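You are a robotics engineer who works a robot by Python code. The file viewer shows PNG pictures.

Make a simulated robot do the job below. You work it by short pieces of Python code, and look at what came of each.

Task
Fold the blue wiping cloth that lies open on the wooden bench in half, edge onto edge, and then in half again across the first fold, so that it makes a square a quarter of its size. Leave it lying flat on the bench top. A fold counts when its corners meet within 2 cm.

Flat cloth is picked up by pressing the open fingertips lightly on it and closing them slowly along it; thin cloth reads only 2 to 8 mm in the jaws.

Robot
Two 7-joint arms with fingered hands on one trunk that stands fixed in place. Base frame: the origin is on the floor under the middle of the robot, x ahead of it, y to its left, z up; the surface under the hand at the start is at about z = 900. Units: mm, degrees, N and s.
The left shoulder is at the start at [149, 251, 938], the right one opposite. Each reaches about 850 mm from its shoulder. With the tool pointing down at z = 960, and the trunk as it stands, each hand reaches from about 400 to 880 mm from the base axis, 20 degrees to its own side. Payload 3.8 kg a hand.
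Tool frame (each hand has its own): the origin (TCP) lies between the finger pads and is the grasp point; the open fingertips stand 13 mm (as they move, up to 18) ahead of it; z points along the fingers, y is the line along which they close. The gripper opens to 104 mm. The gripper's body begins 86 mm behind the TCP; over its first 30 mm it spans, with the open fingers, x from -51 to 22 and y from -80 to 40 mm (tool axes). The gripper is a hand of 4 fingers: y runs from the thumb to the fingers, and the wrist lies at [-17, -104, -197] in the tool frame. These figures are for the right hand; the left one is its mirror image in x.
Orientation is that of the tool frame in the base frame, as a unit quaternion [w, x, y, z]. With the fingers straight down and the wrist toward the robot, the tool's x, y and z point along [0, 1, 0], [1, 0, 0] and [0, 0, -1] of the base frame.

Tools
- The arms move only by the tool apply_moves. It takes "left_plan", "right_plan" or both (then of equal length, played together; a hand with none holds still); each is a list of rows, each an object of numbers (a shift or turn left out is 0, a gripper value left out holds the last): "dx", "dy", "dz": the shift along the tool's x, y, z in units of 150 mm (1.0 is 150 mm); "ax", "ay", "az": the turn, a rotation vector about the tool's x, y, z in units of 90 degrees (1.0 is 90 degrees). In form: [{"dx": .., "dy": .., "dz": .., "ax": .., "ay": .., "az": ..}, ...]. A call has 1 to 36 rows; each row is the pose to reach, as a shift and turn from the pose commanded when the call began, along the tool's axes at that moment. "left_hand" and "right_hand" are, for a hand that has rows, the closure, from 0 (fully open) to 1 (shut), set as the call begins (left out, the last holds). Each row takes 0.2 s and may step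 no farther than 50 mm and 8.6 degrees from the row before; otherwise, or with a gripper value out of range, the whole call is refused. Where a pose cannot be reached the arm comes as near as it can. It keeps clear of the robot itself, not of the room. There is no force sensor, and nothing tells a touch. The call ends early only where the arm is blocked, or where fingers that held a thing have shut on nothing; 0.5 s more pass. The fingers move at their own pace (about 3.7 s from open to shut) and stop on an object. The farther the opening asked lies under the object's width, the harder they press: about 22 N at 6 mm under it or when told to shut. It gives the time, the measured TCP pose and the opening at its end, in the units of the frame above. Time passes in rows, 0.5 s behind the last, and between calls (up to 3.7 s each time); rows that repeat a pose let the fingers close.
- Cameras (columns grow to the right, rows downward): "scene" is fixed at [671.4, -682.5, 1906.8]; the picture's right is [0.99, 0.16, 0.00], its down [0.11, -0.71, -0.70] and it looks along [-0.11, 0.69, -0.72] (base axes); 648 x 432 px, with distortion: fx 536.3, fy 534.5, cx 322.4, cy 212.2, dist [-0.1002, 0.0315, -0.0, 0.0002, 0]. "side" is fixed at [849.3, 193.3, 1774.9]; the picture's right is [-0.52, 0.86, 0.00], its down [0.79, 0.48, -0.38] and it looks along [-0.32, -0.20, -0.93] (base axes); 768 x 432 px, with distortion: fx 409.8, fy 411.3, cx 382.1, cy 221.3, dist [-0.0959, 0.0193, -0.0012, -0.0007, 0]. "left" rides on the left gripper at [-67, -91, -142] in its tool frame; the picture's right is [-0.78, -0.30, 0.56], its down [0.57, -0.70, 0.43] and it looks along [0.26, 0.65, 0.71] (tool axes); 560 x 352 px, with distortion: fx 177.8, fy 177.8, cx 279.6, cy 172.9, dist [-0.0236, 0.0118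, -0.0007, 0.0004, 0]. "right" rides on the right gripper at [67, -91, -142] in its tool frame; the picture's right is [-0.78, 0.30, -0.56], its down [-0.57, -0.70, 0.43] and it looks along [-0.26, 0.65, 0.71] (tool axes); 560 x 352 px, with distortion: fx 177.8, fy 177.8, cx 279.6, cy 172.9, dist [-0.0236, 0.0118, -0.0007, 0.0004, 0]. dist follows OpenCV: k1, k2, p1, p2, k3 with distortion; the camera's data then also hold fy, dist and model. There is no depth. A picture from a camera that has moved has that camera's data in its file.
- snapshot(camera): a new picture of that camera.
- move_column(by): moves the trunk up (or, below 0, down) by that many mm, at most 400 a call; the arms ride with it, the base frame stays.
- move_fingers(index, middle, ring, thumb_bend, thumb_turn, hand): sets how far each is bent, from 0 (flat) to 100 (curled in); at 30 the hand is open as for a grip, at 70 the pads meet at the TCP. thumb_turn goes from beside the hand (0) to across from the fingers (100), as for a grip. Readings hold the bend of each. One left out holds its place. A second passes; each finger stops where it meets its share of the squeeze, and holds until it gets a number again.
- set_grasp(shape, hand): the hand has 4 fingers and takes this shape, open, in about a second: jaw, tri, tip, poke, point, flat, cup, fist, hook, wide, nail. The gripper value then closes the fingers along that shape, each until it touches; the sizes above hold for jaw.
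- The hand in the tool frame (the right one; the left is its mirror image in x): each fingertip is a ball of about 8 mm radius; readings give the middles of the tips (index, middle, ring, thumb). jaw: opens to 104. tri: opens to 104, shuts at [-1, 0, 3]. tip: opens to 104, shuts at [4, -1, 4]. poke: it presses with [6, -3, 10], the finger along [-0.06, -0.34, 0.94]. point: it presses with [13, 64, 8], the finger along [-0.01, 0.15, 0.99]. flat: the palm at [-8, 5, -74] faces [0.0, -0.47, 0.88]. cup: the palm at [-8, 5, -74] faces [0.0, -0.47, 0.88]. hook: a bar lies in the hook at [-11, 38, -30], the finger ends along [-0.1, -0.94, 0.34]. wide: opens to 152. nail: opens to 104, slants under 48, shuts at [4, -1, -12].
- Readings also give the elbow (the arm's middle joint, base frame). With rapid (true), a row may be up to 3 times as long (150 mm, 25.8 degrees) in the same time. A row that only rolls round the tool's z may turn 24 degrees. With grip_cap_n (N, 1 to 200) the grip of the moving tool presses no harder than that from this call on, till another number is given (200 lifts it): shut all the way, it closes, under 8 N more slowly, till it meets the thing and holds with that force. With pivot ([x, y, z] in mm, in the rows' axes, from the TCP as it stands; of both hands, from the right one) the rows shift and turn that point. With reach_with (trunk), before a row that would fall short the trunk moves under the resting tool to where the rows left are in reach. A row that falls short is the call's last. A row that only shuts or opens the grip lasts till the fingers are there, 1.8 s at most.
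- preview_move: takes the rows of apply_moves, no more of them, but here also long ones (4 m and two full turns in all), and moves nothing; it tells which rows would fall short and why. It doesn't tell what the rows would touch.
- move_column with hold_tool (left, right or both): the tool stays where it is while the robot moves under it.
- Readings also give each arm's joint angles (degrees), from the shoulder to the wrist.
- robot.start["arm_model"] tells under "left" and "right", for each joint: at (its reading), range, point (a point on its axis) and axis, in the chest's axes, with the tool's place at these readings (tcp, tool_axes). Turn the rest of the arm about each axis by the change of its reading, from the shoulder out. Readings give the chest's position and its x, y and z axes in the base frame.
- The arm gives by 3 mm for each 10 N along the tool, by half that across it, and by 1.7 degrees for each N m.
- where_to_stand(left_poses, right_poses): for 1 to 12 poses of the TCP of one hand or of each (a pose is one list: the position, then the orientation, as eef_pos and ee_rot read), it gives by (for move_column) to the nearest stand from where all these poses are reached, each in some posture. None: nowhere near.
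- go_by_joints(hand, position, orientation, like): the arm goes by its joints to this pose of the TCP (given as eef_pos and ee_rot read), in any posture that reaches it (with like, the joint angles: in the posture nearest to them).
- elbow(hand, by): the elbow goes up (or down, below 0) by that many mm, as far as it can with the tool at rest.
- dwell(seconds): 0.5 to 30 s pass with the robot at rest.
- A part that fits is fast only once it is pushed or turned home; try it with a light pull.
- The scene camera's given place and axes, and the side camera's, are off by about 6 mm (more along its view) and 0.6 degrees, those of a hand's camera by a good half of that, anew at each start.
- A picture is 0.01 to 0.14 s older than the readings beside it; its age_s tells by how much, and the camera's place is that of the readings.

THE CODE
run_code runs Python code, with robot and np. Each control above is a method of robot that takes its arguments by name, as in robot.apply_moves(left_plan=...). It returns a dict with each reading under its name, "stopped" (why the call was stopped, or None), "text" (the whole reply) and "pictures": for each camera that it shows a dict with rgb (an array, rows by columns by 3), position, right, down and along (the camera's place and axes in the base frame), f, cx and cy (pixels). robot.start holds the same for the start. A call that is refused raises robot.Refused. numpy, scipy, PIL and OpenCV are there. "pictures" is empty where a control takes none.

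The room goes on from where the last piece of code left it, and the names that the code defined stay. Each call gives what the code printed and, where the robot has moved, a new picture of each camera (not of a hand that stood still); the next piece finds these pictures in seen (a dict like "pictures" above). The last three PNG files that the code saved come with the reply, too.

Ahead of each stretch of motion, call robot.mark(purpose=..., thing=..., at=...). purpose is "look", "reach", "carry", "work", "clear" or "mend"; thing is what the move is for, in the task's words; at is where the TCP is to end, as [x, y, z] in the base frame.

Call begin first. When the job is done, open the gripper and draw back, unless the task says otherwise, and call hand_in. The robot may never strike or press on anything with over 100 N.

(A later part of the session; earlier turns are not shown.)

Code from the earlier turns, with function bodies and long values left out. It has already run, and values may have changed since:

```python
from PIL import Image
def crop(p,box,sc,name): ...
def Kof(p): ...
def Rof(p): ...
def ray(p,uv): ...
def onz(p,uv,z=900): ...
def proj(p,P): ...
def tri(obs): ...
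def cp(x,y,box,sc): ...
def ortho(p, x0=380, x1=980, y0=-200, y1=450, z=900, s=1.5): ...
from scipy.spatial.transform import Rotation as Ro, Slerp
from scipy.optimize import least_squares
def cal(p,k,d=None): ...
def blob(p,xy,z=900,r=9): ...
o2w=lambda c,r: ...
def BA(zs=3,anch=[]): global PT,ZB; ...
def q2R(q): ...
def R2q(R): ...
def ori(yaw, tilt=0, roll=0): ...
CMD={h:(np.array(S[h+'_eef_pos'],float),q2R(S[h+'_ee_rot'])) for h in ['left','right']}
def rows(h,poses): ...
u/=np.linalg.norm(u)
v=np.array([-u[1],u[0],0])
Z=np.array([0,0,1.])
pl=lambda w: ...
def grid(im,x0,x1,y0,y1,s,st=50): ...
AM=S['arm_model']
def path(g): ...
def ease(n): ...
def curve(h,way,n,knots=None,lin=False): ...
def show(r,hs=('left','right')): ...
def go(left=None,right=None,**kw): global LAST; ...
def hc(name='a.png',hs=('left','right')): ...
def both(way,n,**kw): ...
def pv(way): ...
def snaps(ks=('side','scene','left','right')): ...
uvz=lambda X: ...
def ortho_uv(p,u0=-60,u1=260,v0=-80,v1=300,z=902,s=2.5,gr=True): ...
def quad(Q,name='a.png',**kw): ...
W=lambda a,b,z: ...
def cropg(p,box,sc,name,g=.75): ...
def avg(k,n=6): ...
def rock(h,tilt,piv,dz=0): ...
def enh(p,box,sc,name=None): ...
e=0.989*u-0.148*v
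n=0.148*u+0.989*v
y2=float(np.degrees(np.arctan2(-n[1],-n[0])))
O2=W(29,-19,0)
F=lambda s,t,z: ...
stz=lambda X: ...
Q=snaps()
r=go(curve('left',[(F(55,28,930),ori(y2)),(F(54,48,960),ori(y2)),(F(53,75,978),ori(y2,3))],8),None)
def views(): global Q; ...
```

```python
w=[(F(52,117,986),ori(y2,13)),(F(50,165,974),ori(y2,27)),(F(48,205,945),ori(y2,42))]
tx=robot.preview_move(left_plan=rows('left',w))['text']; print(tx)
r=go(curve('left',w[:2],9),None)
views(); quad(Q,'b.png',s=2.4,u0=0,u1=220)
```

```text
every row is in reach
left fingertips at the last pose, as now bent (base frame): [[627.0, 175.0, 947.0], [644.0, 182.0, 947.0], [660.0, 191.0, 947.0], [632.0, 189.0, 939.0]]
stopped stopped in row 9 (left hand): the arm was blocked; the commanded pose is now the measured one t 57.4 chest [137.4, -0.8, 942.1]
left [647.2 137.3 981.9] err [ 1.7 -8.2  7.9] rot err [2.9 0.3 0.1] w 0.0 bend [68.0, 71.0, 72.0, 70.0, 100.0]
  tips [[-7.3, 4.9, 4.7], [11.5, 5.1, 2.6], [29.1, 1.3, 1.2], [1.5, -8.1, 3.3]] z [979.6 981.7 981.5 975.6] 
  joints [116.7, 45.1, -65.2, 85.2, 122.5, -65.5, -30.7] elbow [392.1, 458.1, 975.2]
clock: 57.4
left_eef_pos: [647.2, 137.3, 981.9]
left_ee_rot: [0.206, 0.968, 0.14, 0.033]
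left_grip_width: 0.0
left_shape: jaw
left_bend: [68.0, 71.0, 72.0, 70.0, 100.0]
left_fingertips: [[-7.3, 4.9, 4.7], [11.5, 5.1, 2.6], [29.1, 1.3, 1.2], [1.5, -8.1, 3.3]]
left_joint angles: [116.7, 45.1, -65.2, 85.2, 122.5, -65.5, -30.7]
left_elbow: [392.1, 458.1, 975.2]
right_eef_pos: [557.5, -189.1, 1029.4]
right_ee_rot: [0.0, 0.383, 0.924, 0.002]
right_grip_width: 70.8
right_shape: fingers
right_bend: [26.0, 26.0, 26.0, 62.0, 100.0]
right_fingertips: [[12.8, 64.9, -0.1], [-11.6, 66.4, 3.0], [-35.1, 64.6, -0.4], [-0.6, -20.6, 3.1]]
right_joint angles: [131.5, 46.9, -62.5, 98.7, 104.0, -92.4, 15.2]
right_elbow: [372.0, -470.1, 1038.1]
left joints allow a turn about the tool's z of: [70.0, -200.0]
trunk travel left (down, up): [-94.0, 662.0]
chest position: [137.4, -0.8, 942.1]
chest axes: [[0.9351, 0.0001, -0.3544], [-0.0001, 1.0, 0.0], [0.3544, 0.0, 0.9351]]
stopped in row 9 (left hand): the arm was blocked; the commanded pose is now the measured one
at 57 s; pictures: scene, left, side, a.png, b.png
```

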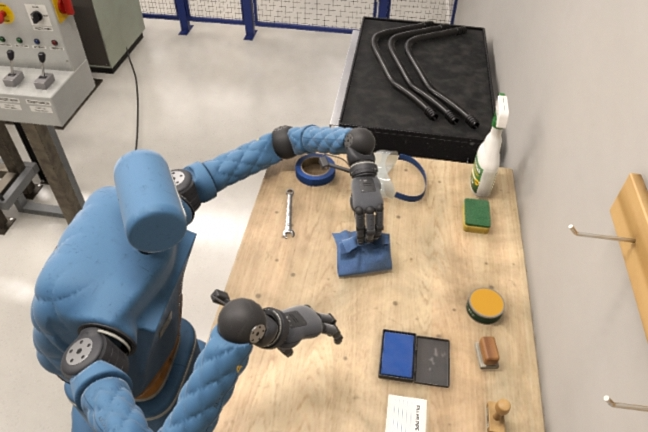

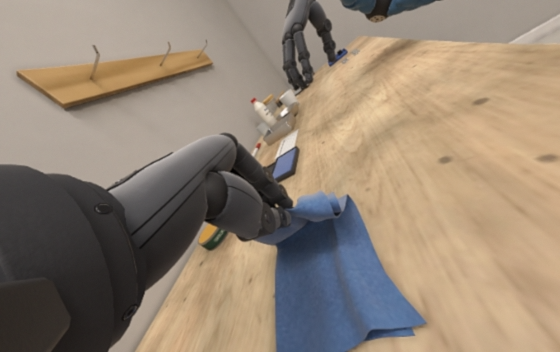

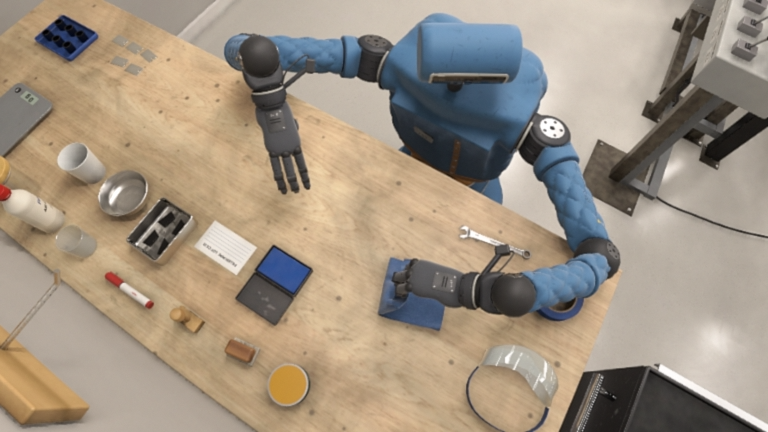

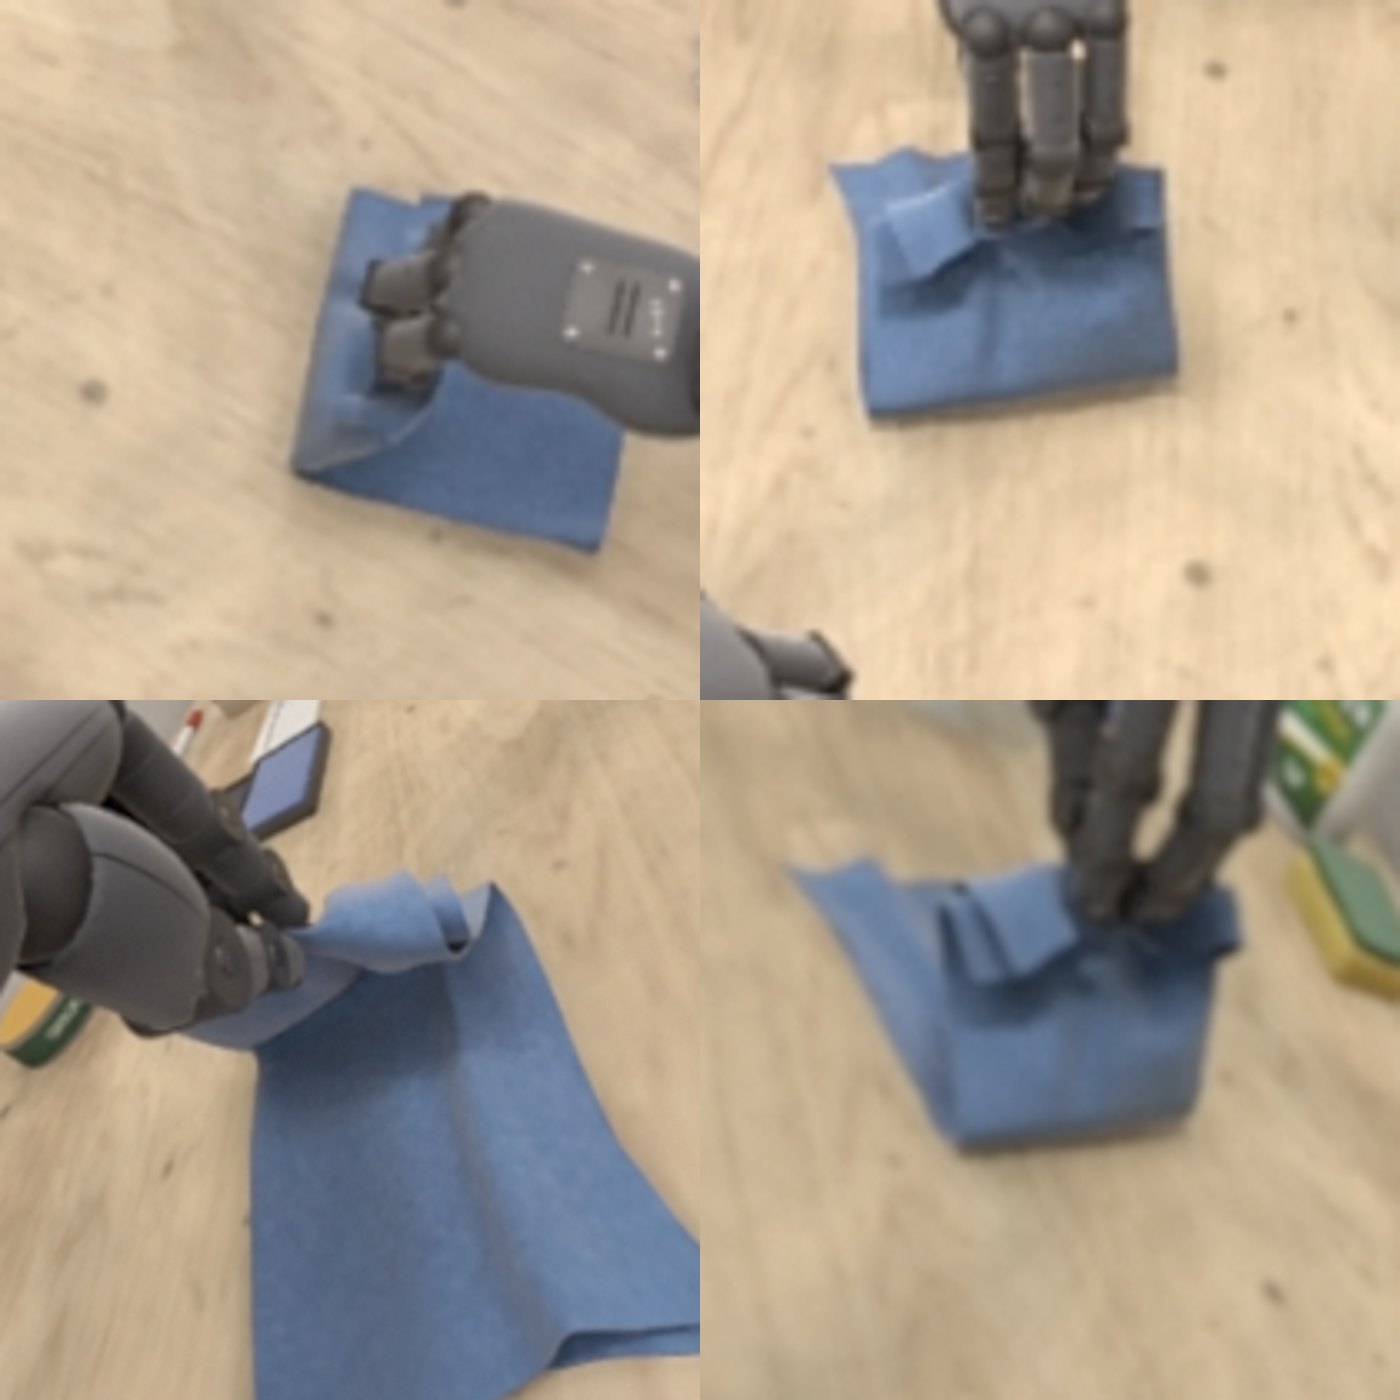

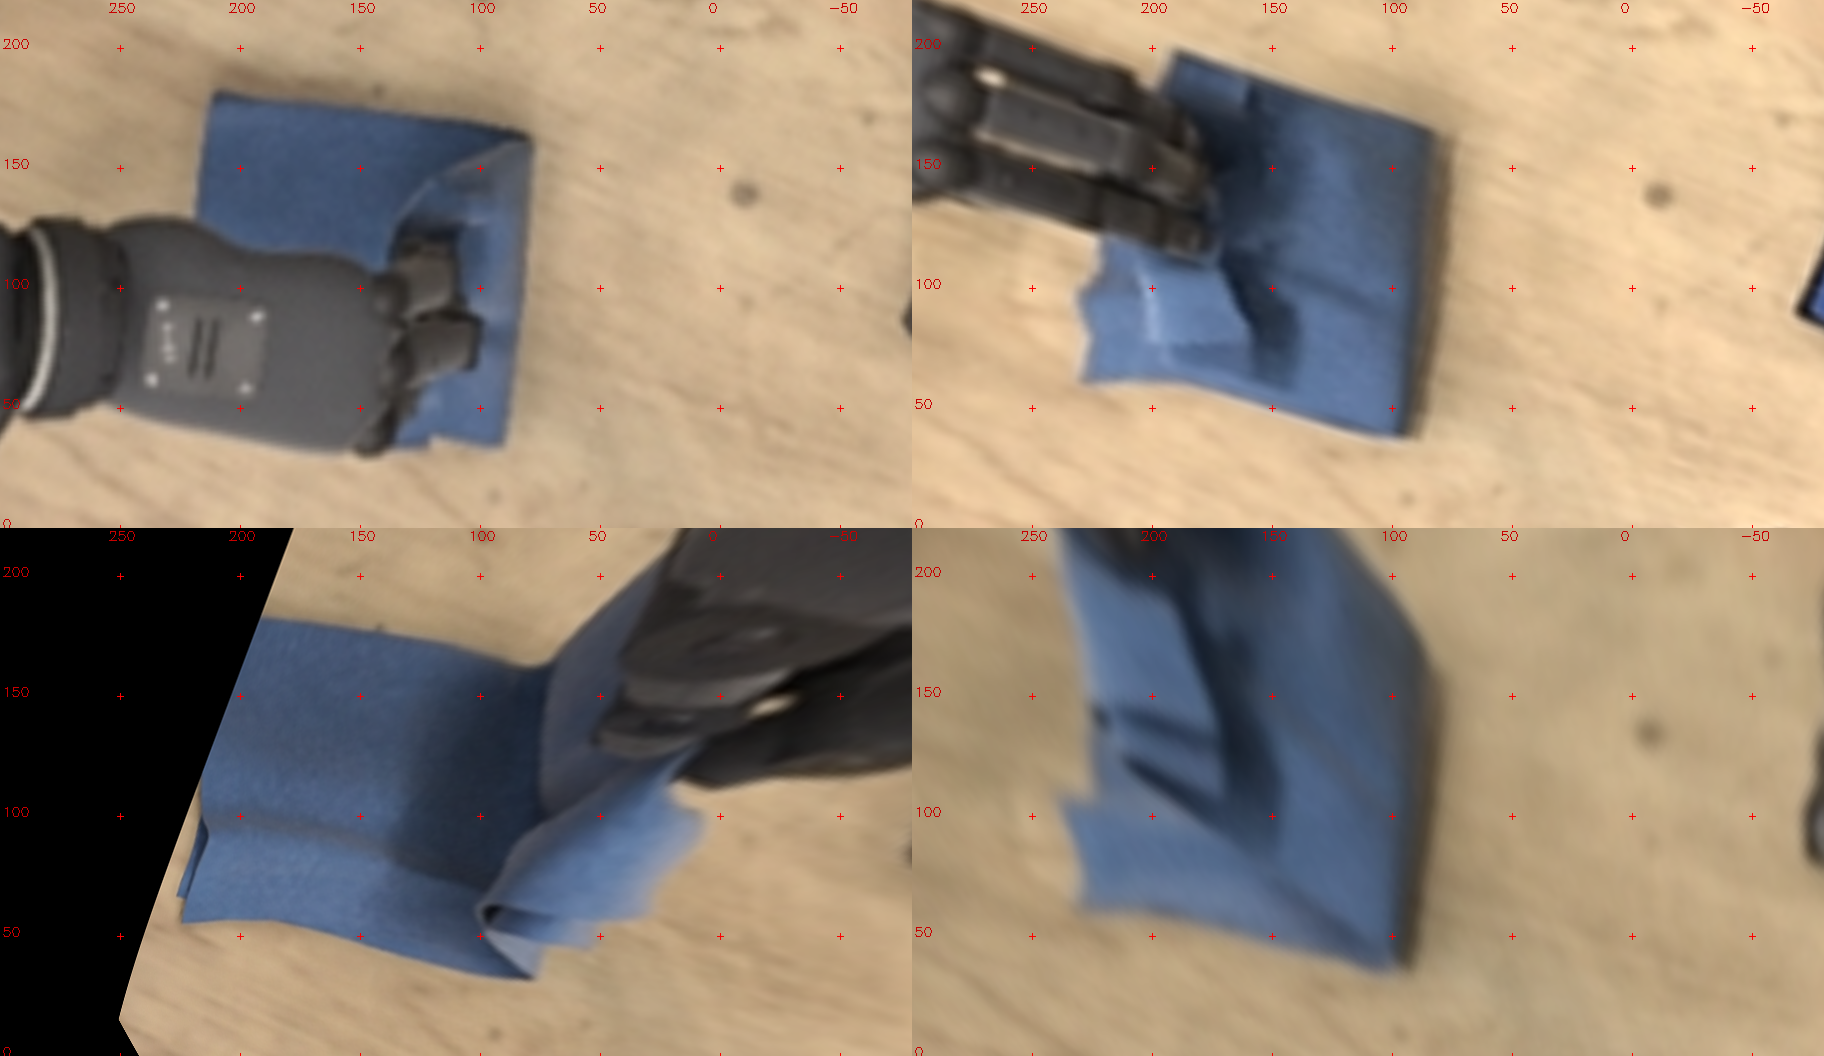

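```python
CMD['left']=(np.array(r['left_eef_pos'],float),q2R(r['left_ee_rot']))
robot.mark(purpose='mend',thing='left elbow clear of the bench',at=list(map(float,CMD['left'][0])))
r=robot.elbow(hand='left',by=130); show(r); LAST=r; print(r['text'][-300:])
print(stz(np.array(r['left_eef_pos'])))
views()
```

```text
stopped None t 59.3 chest [137.4, -0.7, 942.4]
left [647.7 137.3 981.5] err [ 0.5  0.  -0.4] rot err [ 0.  -0.1 -0. ] w 0.0 bend [69.0, 71.0, 72.0, 70.0, 100.0]
  tips [[-7.3, 4.9, 4.7], [11.5, 5.1, 2.6], [29.1, 1.3, 1.2], [1.5, -8.1, 3.3]] z [979.2 981.3 981.1 975.2] 
  joints [149.0, 44.9, -115.5, 85.0, 160.3, -50.0, -53.3] elbow [350.3, 462.1, 1081.6]
right [ 559.5 -189.2 1029.3] err [-0.5  0.8 -0.7] rot err [-0.2  0.1  0. ] w 70.8 bend [26.0, 26.0, 26.0, 62.0, 100.0]
  tips [[12.8, 64.9, -0.1], [-11.6, 66.4, 3.0], [-35.1, 64.6, -0.4], [-0.6, -20.6, 3.1]] z [1029.7 1026.5 1029.9 1026.1] 
  joints [131.3, 46.9, -62.4, 98.8, 103.8, -92.5, 15.2] elbow [370.7, -464.0, 1033.0]
64.6, -0.4], [-0.6, -20.6, 3.1]]
right_joint angles: [131.3, 46.9, -62.4, 98.8, 103.8, -92.5, 15.2]
right_elbow: [370.7, -464.0, 1033.0]
trunk travel left (down, up): [-94.0, 662.0]
chest position: [137.4, -0.7, 942.4]
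chest axes: [[0.9352, 0.0, -0.354], [0.0, 1.0, -0.0001], [0.354, 0.0001, 0.9352]]
[ 49.8 156.5 981.5]
at 59 s; pictures: scene, side, a.png
```

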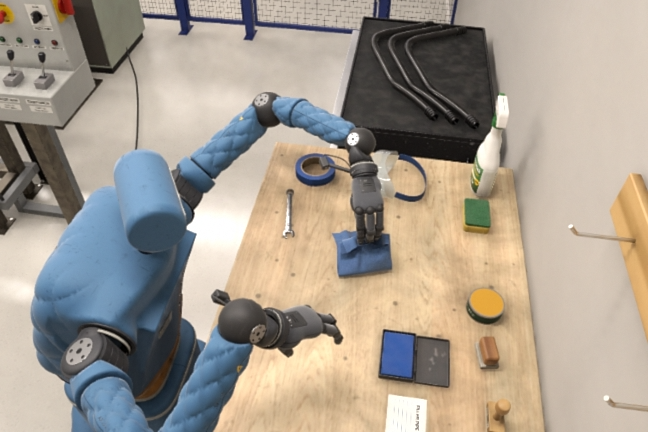

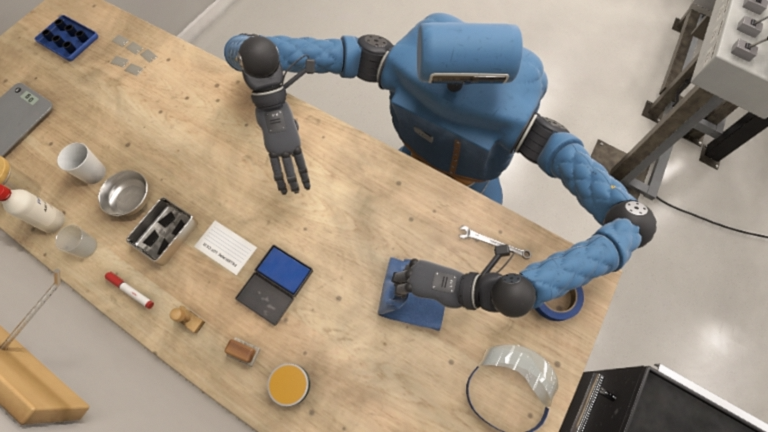

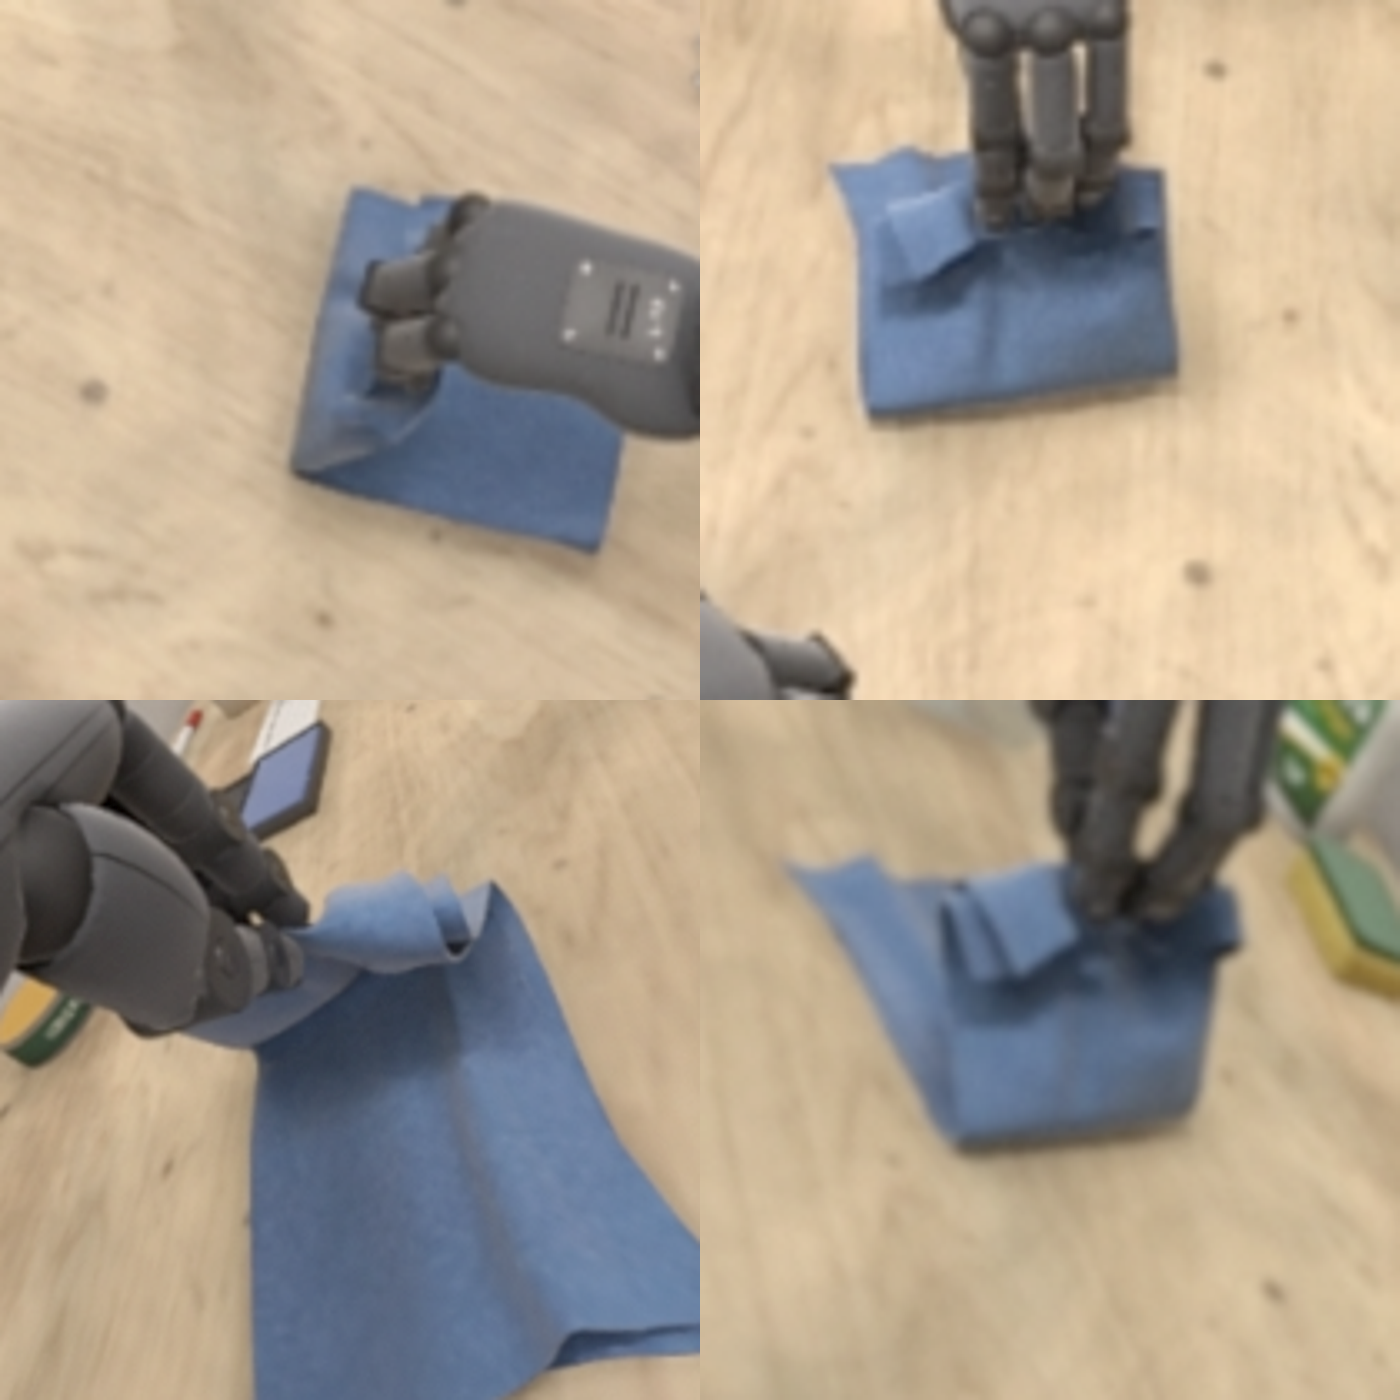

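```python
def fk(h,q,cpos=None,cax=None):
    m=AM[h]; cpos=np.array(LAST['chest position'] if cpos is None else cpos); cax=np.array(LAST['chest axes'] if cax is None else cax)
    R=np.eye(3);t=np.zeros(3);pts=[]
    for i in range(7):
        p=np.array(m['point'][i]);a=np.array(m['axis'][i]); pts.append(R@p+t)
        Ri=Ro.from_rotvec(a*np.radians(q[i]-m['at'][i])).as_matrix()
        t=R@(p-Ri@p)+t; R=R@Ri
    return np.array(pts)@cax+cpos,(R@m['tcp']+t)@cax+cpos,Ro.from_matrix(cax.T@R@np.array(m['tool_axes']).T)
q0=np.array(LAST['left_joint angles']); pts,p,R=fk('left',q0); print(pts[3],p,LAST['left_elbow'],LAST['left_eef_pos'])
def ik(h,pose,q0,fix=None,**kw):
    lo,hi=np.array(AM[h]['range']).T
    def f(q):
        pts,p,R=fk(h,q,**kw)
        return np.r_[p-pose[0],5*np.degrees((pose[1].inv()*R).as_rotvec()),.01*(q-q0),[] if fix is None else [q[fix[0]]-fix[1]]]
    s=least_squares(f,np.clip(q0,lo+.1,hi-.1),bounds=(lo,hi)); return s.x,fk(h,s.x,**kw)[0],np.abs(s.fun[:6]).max()
for up in [0,120]:
  for tl,z in [(0,925),(10,925),(20,930),(30,935),(42,945)]:
    o=[]
    for fx in [None,(4,160)]:
        q,pts,er=ik('left',(F(48,215,z),ori(y2,tl)),q0,fx,cpos=np.array(LAST['chest position'])+[0,0,up]); o+= [q.round(),pts[3].round(),round(er,1)]
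    print(up,tl,z,*o,'wrist',pts[5].round())
```

```text
[ 352.5  458.2 1081.3] [644.2 136.6 986.8] [350.3, 462.1, 1081.6] [647.7, 137.3, 981.5]
0 0 925 [ 155.   40. -127.   84.  149.  -62.  -48.] [ 352.  437. 1109.] 0.0 [ 161.   35. -138.   83.  160.  -59.  -55.] [ 343.  420. 1134.] 0.0 wrist [ 616.  298. 1122.]
0 10 925 [ 152.   46. -124.   87.  152.  -57.  -52.] [ 341.  466. 1084.] 0.0 [ 157.   44. -132.   87.  160.  -55.  -57.] [ 336.  456. 1104.] 0.0 wrist [ 607.  329. 1100.]
0 20 930 [ 148.   52. -119.   90.  156.  -53.  -57.] [ 332.  490. 1058.] 0.0 [ 151.   51. -124.   90.  160.  -52.  -59.] [ 330.  486. 1067.] 0.0 wrist [ 598.  356. 1079.]
0 30 935 [ 143.   58. -115.   92.  162.  -49.  -64.] [ 323.  508. 1031.] 0.0 [ 140.   58. -111.   92.  160.  -49.  -62.] [ 324.  509. 1024.] 0.0 wrist [ 592.  379. 1053.]
0 42 945 [125.  63. -95.  94. 164. -46. -68.] [318. 524. 978.] 0.0 [120.  63. -89.  94. 160. -47. -65.] [320. 524. 968.] 0.0 wrist [ 586.  398. 1021.]
120 0 925 [ 146.   42. -132.   93.  145.  -47.  -52.] [ 368.  451. 1189.] 0.0 [ 153.   37. -144.   93.  160.  -43.  -62.] [ 366.  428. 1221.] 0.0 wrist [ 616.  298. 1122.]
120 10 925 [ 142.   49. -127.   95.  149.  -44.  -58.] [ 355.  479. 1160.] 0.0 [ 148.   46. -137.   95.  160.  -41.  -66.] [ 355.  467. 1185.] 0.0 wrist [ 607.  329. 1100.]
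120 20 930 [ 136.   56. -121.   96.  155.  -41.  -67.] [ 342.  501. 1129.] 0.0 [ 139.   54. -126.   96.  160.  -40.  -71.] [ 342.  497. 1141.] 0.0 wrist [ 598.  356. 1079.]
120 30 935 [ 128.   60. -114.   96.  164.  -40.  -78.] [ 330.  516. 1100.] 0.0 [ 124.   61. -110.   96.  160.  -41.  -75.] [ 330.  517. 1091.] 0.0 wrist [ 592.  379. 1053.]
120 42 945 [104.  64. -88.  96. 164. -43. -83.] [ 317.  527. 1039.] 0.0 [ 99.  64. -81.  96. 160. -43. -80.] [ 316.  527. 1029.] 0.0 wrist [ 586.  398. 1021.]
at 59 s; pictures: none, as the robot has not moved
```

```python
robot.mark(purpose='work',thing='blue wiping cloth, second fold',at=list(map(float,F(49,200,925))))
w=[(F(49,186,957),ori(y2,12)),(F(49,200,925),ori(y2,0))]
tx=robot.preview_move(left_plan=rows('left',w))['text']; print(tx)
if tx.startswith('every'):
    r=go(curve('left',w,10),None); print(stz(np.array(r['left_eef_pos'])))
    views(); quad(Q,'b.png',s=3.2,u0=10,u1=220,v0=50,v1=290)
```

```text
every row is in reach
left fingertips at the last pose, as now bent (base frame): [[630.0, 172.0, 921.0], [647.0, 177.0, 923.0], [663.0, 186.0, 925.0], [635.0, 187.0, 923.0]]
stopped None t 61.7 chest [137.5, -0.8, 941.9]
left [635.  178.7 926.5] err [ 0.4 -0.1  1.5] rot err [-0.2 -0.3 -0. ] w 0.0 bend [69.0, 71.0, 72.0, 70.0, 100.0]
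  tips [[-7.3, 4.9, 4.7], [11.5, 5.1, 2.6], [29.1, 1.3, 1.2], [1.5, -8.1, 3.3]] z [921.8 923.9 925.2 923.2] 
  joints [146.5, 41.5, -112.0, 83.2, 138.1, -66.3, -39.0] elbow [365.8, 444.7, 1080.1]
[ 49.3 199.8 926.5]
at 62 s; pictures: scene, left, side, a.png, b.png
```

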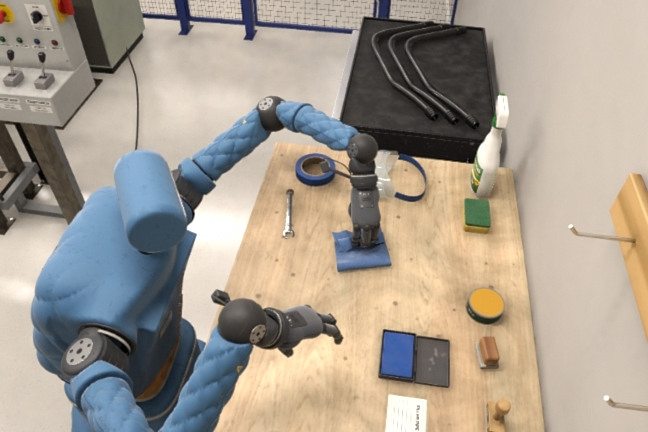

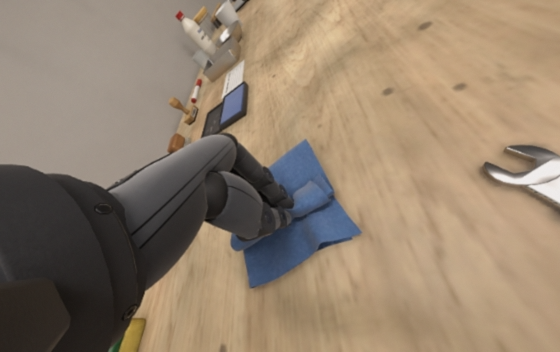

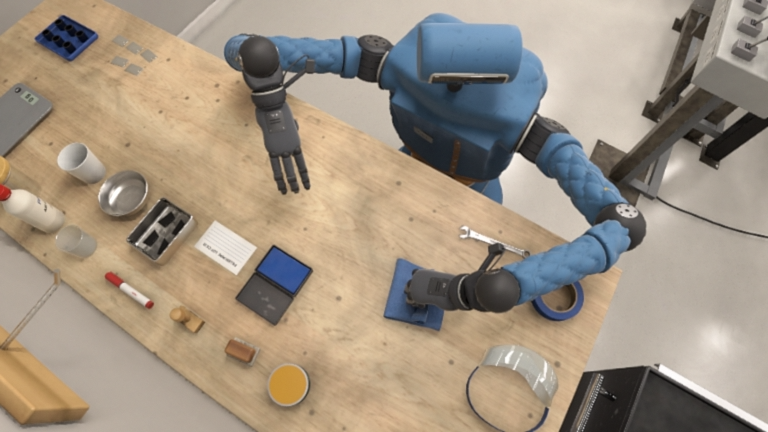

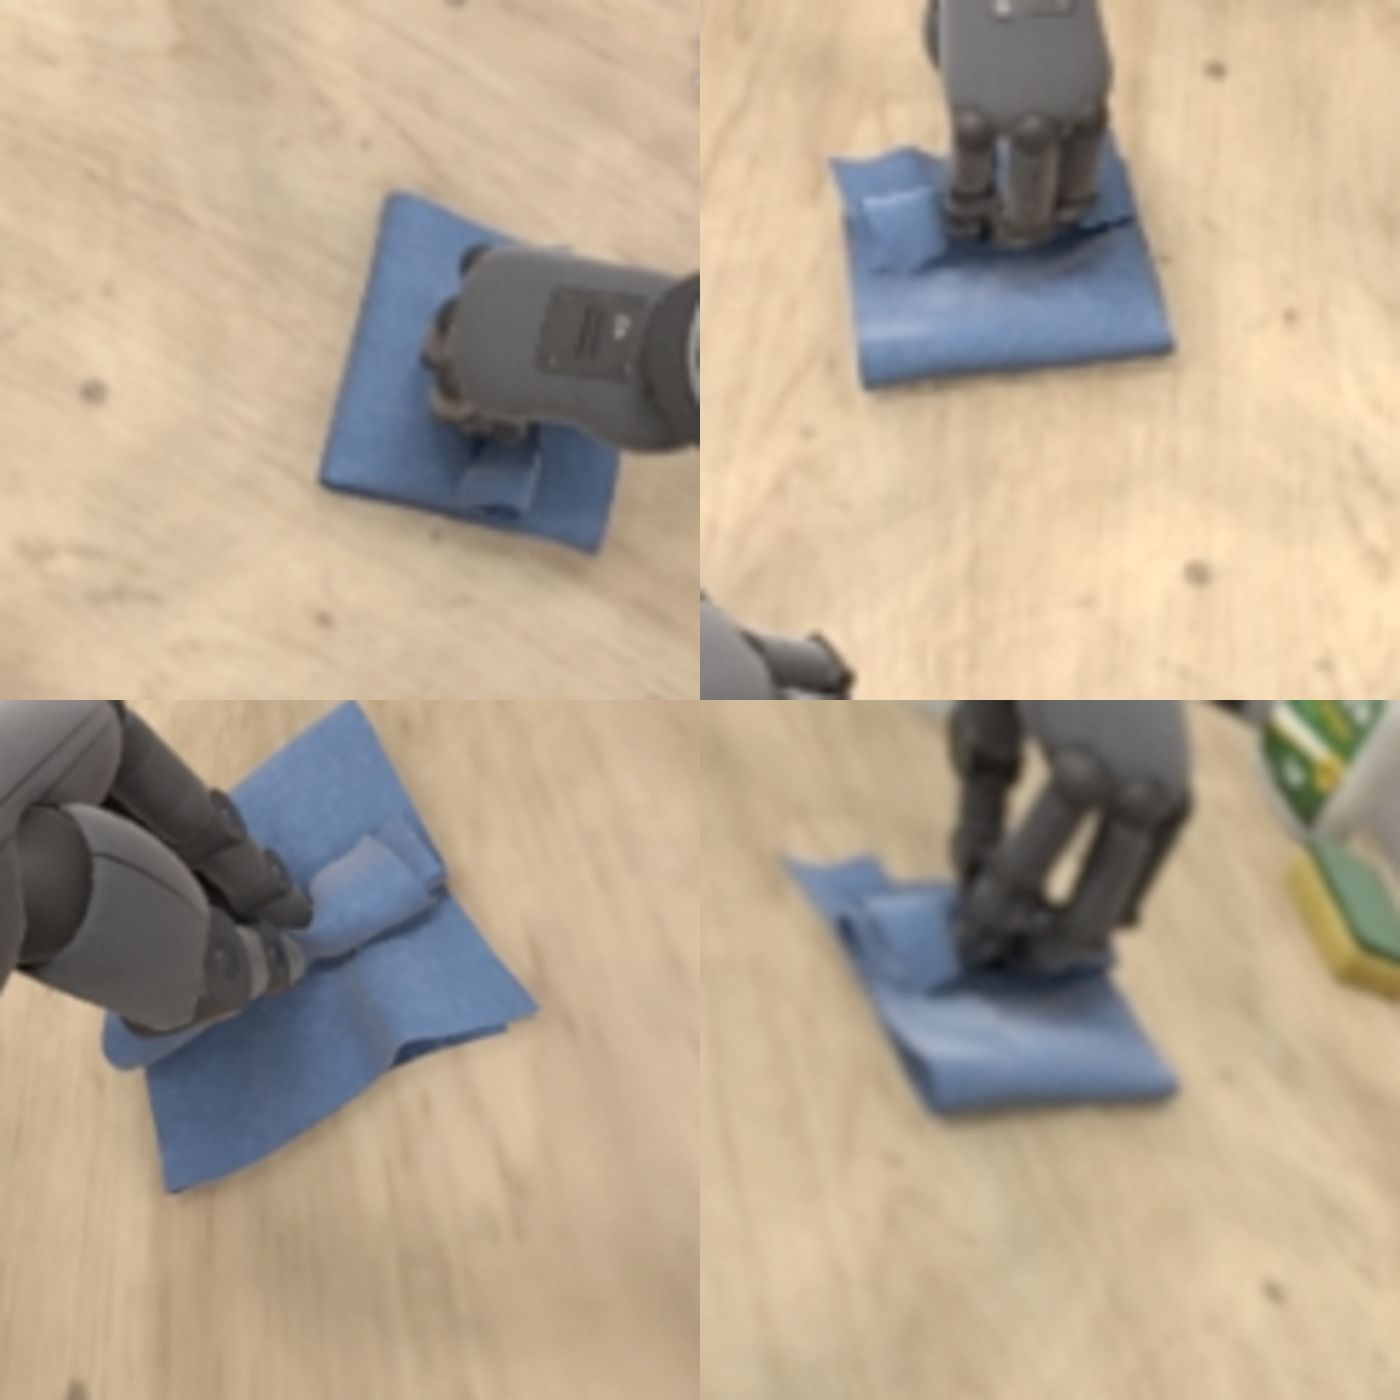

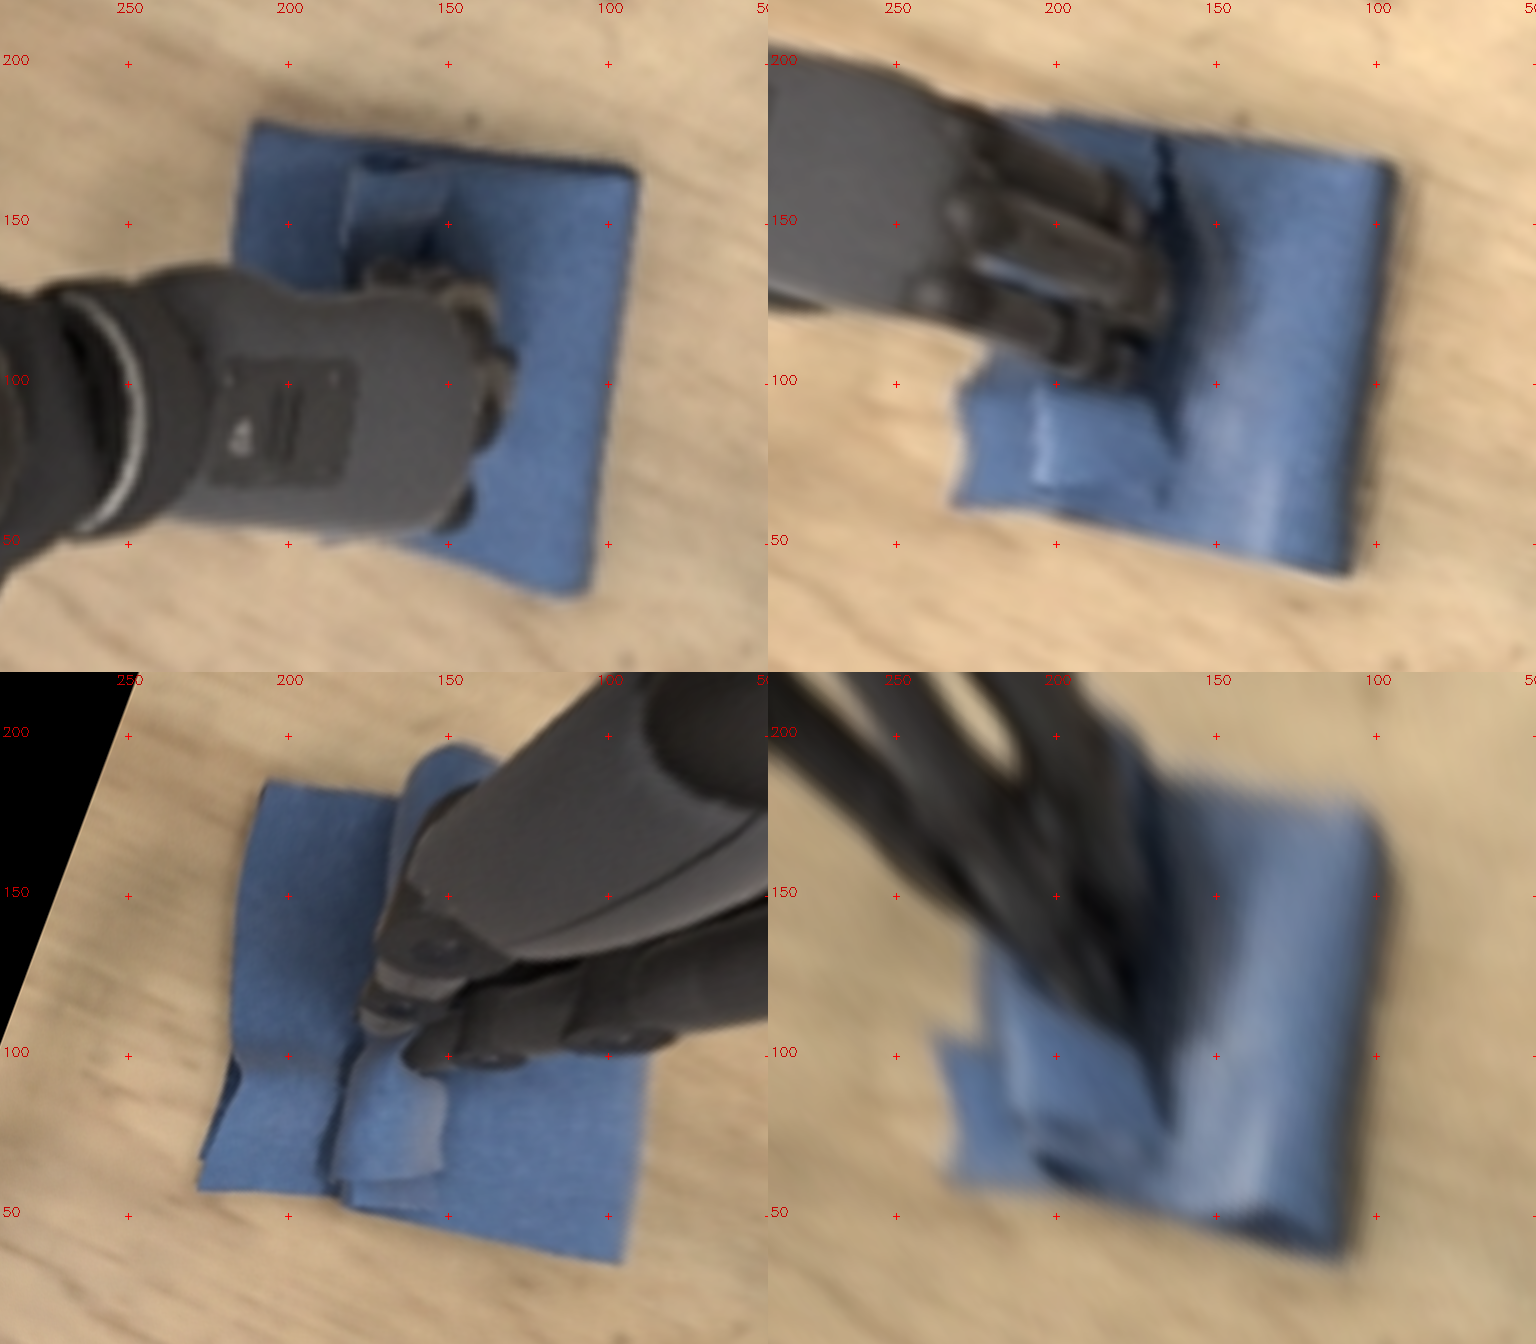

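```python
robot.mark(purpose='work',thing='blue wiping cloth, line up the second fold',at=list(map(float,F(45.5,193,927))))
r=go(curve('left',[(F(45.5,193,927),ori(y2,0))],3),None); print(stz(np.array(r['left_eef_pos'])))
Q=snaps(); quad(Q,'c.png',s=3.2,u0=10,u1=220,v0=50,v1=290)
r=robot.move_fingers(thumb_bend=35,hand='left'); show(r,['left']); LAST=r
views(); quad(Q,'b.png',s=3.2,u0=10,u1=220,v0=50,v1=290)
```

```text
stopped None t 62.7 chest [137.6, -0.8, 941.9]
left [634.3 171.2 928. ] err [1.1 0.1 1. ] rot err [-0.2 -0.3 -0. ] w 0.0 bend [69.0, 71.0, 72.0, 70.0, 100.0]
  tips [[-7.3, 4.9, 4.7], [11.5, 5.1, 2.6], [29.1, 1.3, 1.2], [1.5, -8.1, 3.3]] z [923.3 925.4 926.7 924.7] 
  joints [146.6, 40.7, -111.6, 83.3, 138.0, -65.9, -38.1] elbow [367.2, 441.7, 1082.6]
[ 46.5 192.8 928. ]
stopped None t 63.9 chest [137.6, -0.8, 941.9]
left [634.2 171.3 928.1] err [1.  0.2 1.1] rot err [-0.2 -0.3 -0. ] w 25.4 bend [77.0, 73.0, 72.0, 30.0, 100.0]
  tips [[-4.9, -15.2, -3.3], [10.9, -0.3, -0.8], [29.1, 1.3, 1.2], [9.8, -52.5, 2.0]] z [931.4 928.8 926.8 925.9] 
  joints [146.6, 40.8, -111.6, 83.3, 138.0, -65.9, -38.1] elbow [367.2, 441.7, 1082.6]
at 64 s; pictures: scene, left, side, c.png, a.png, b.png
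```

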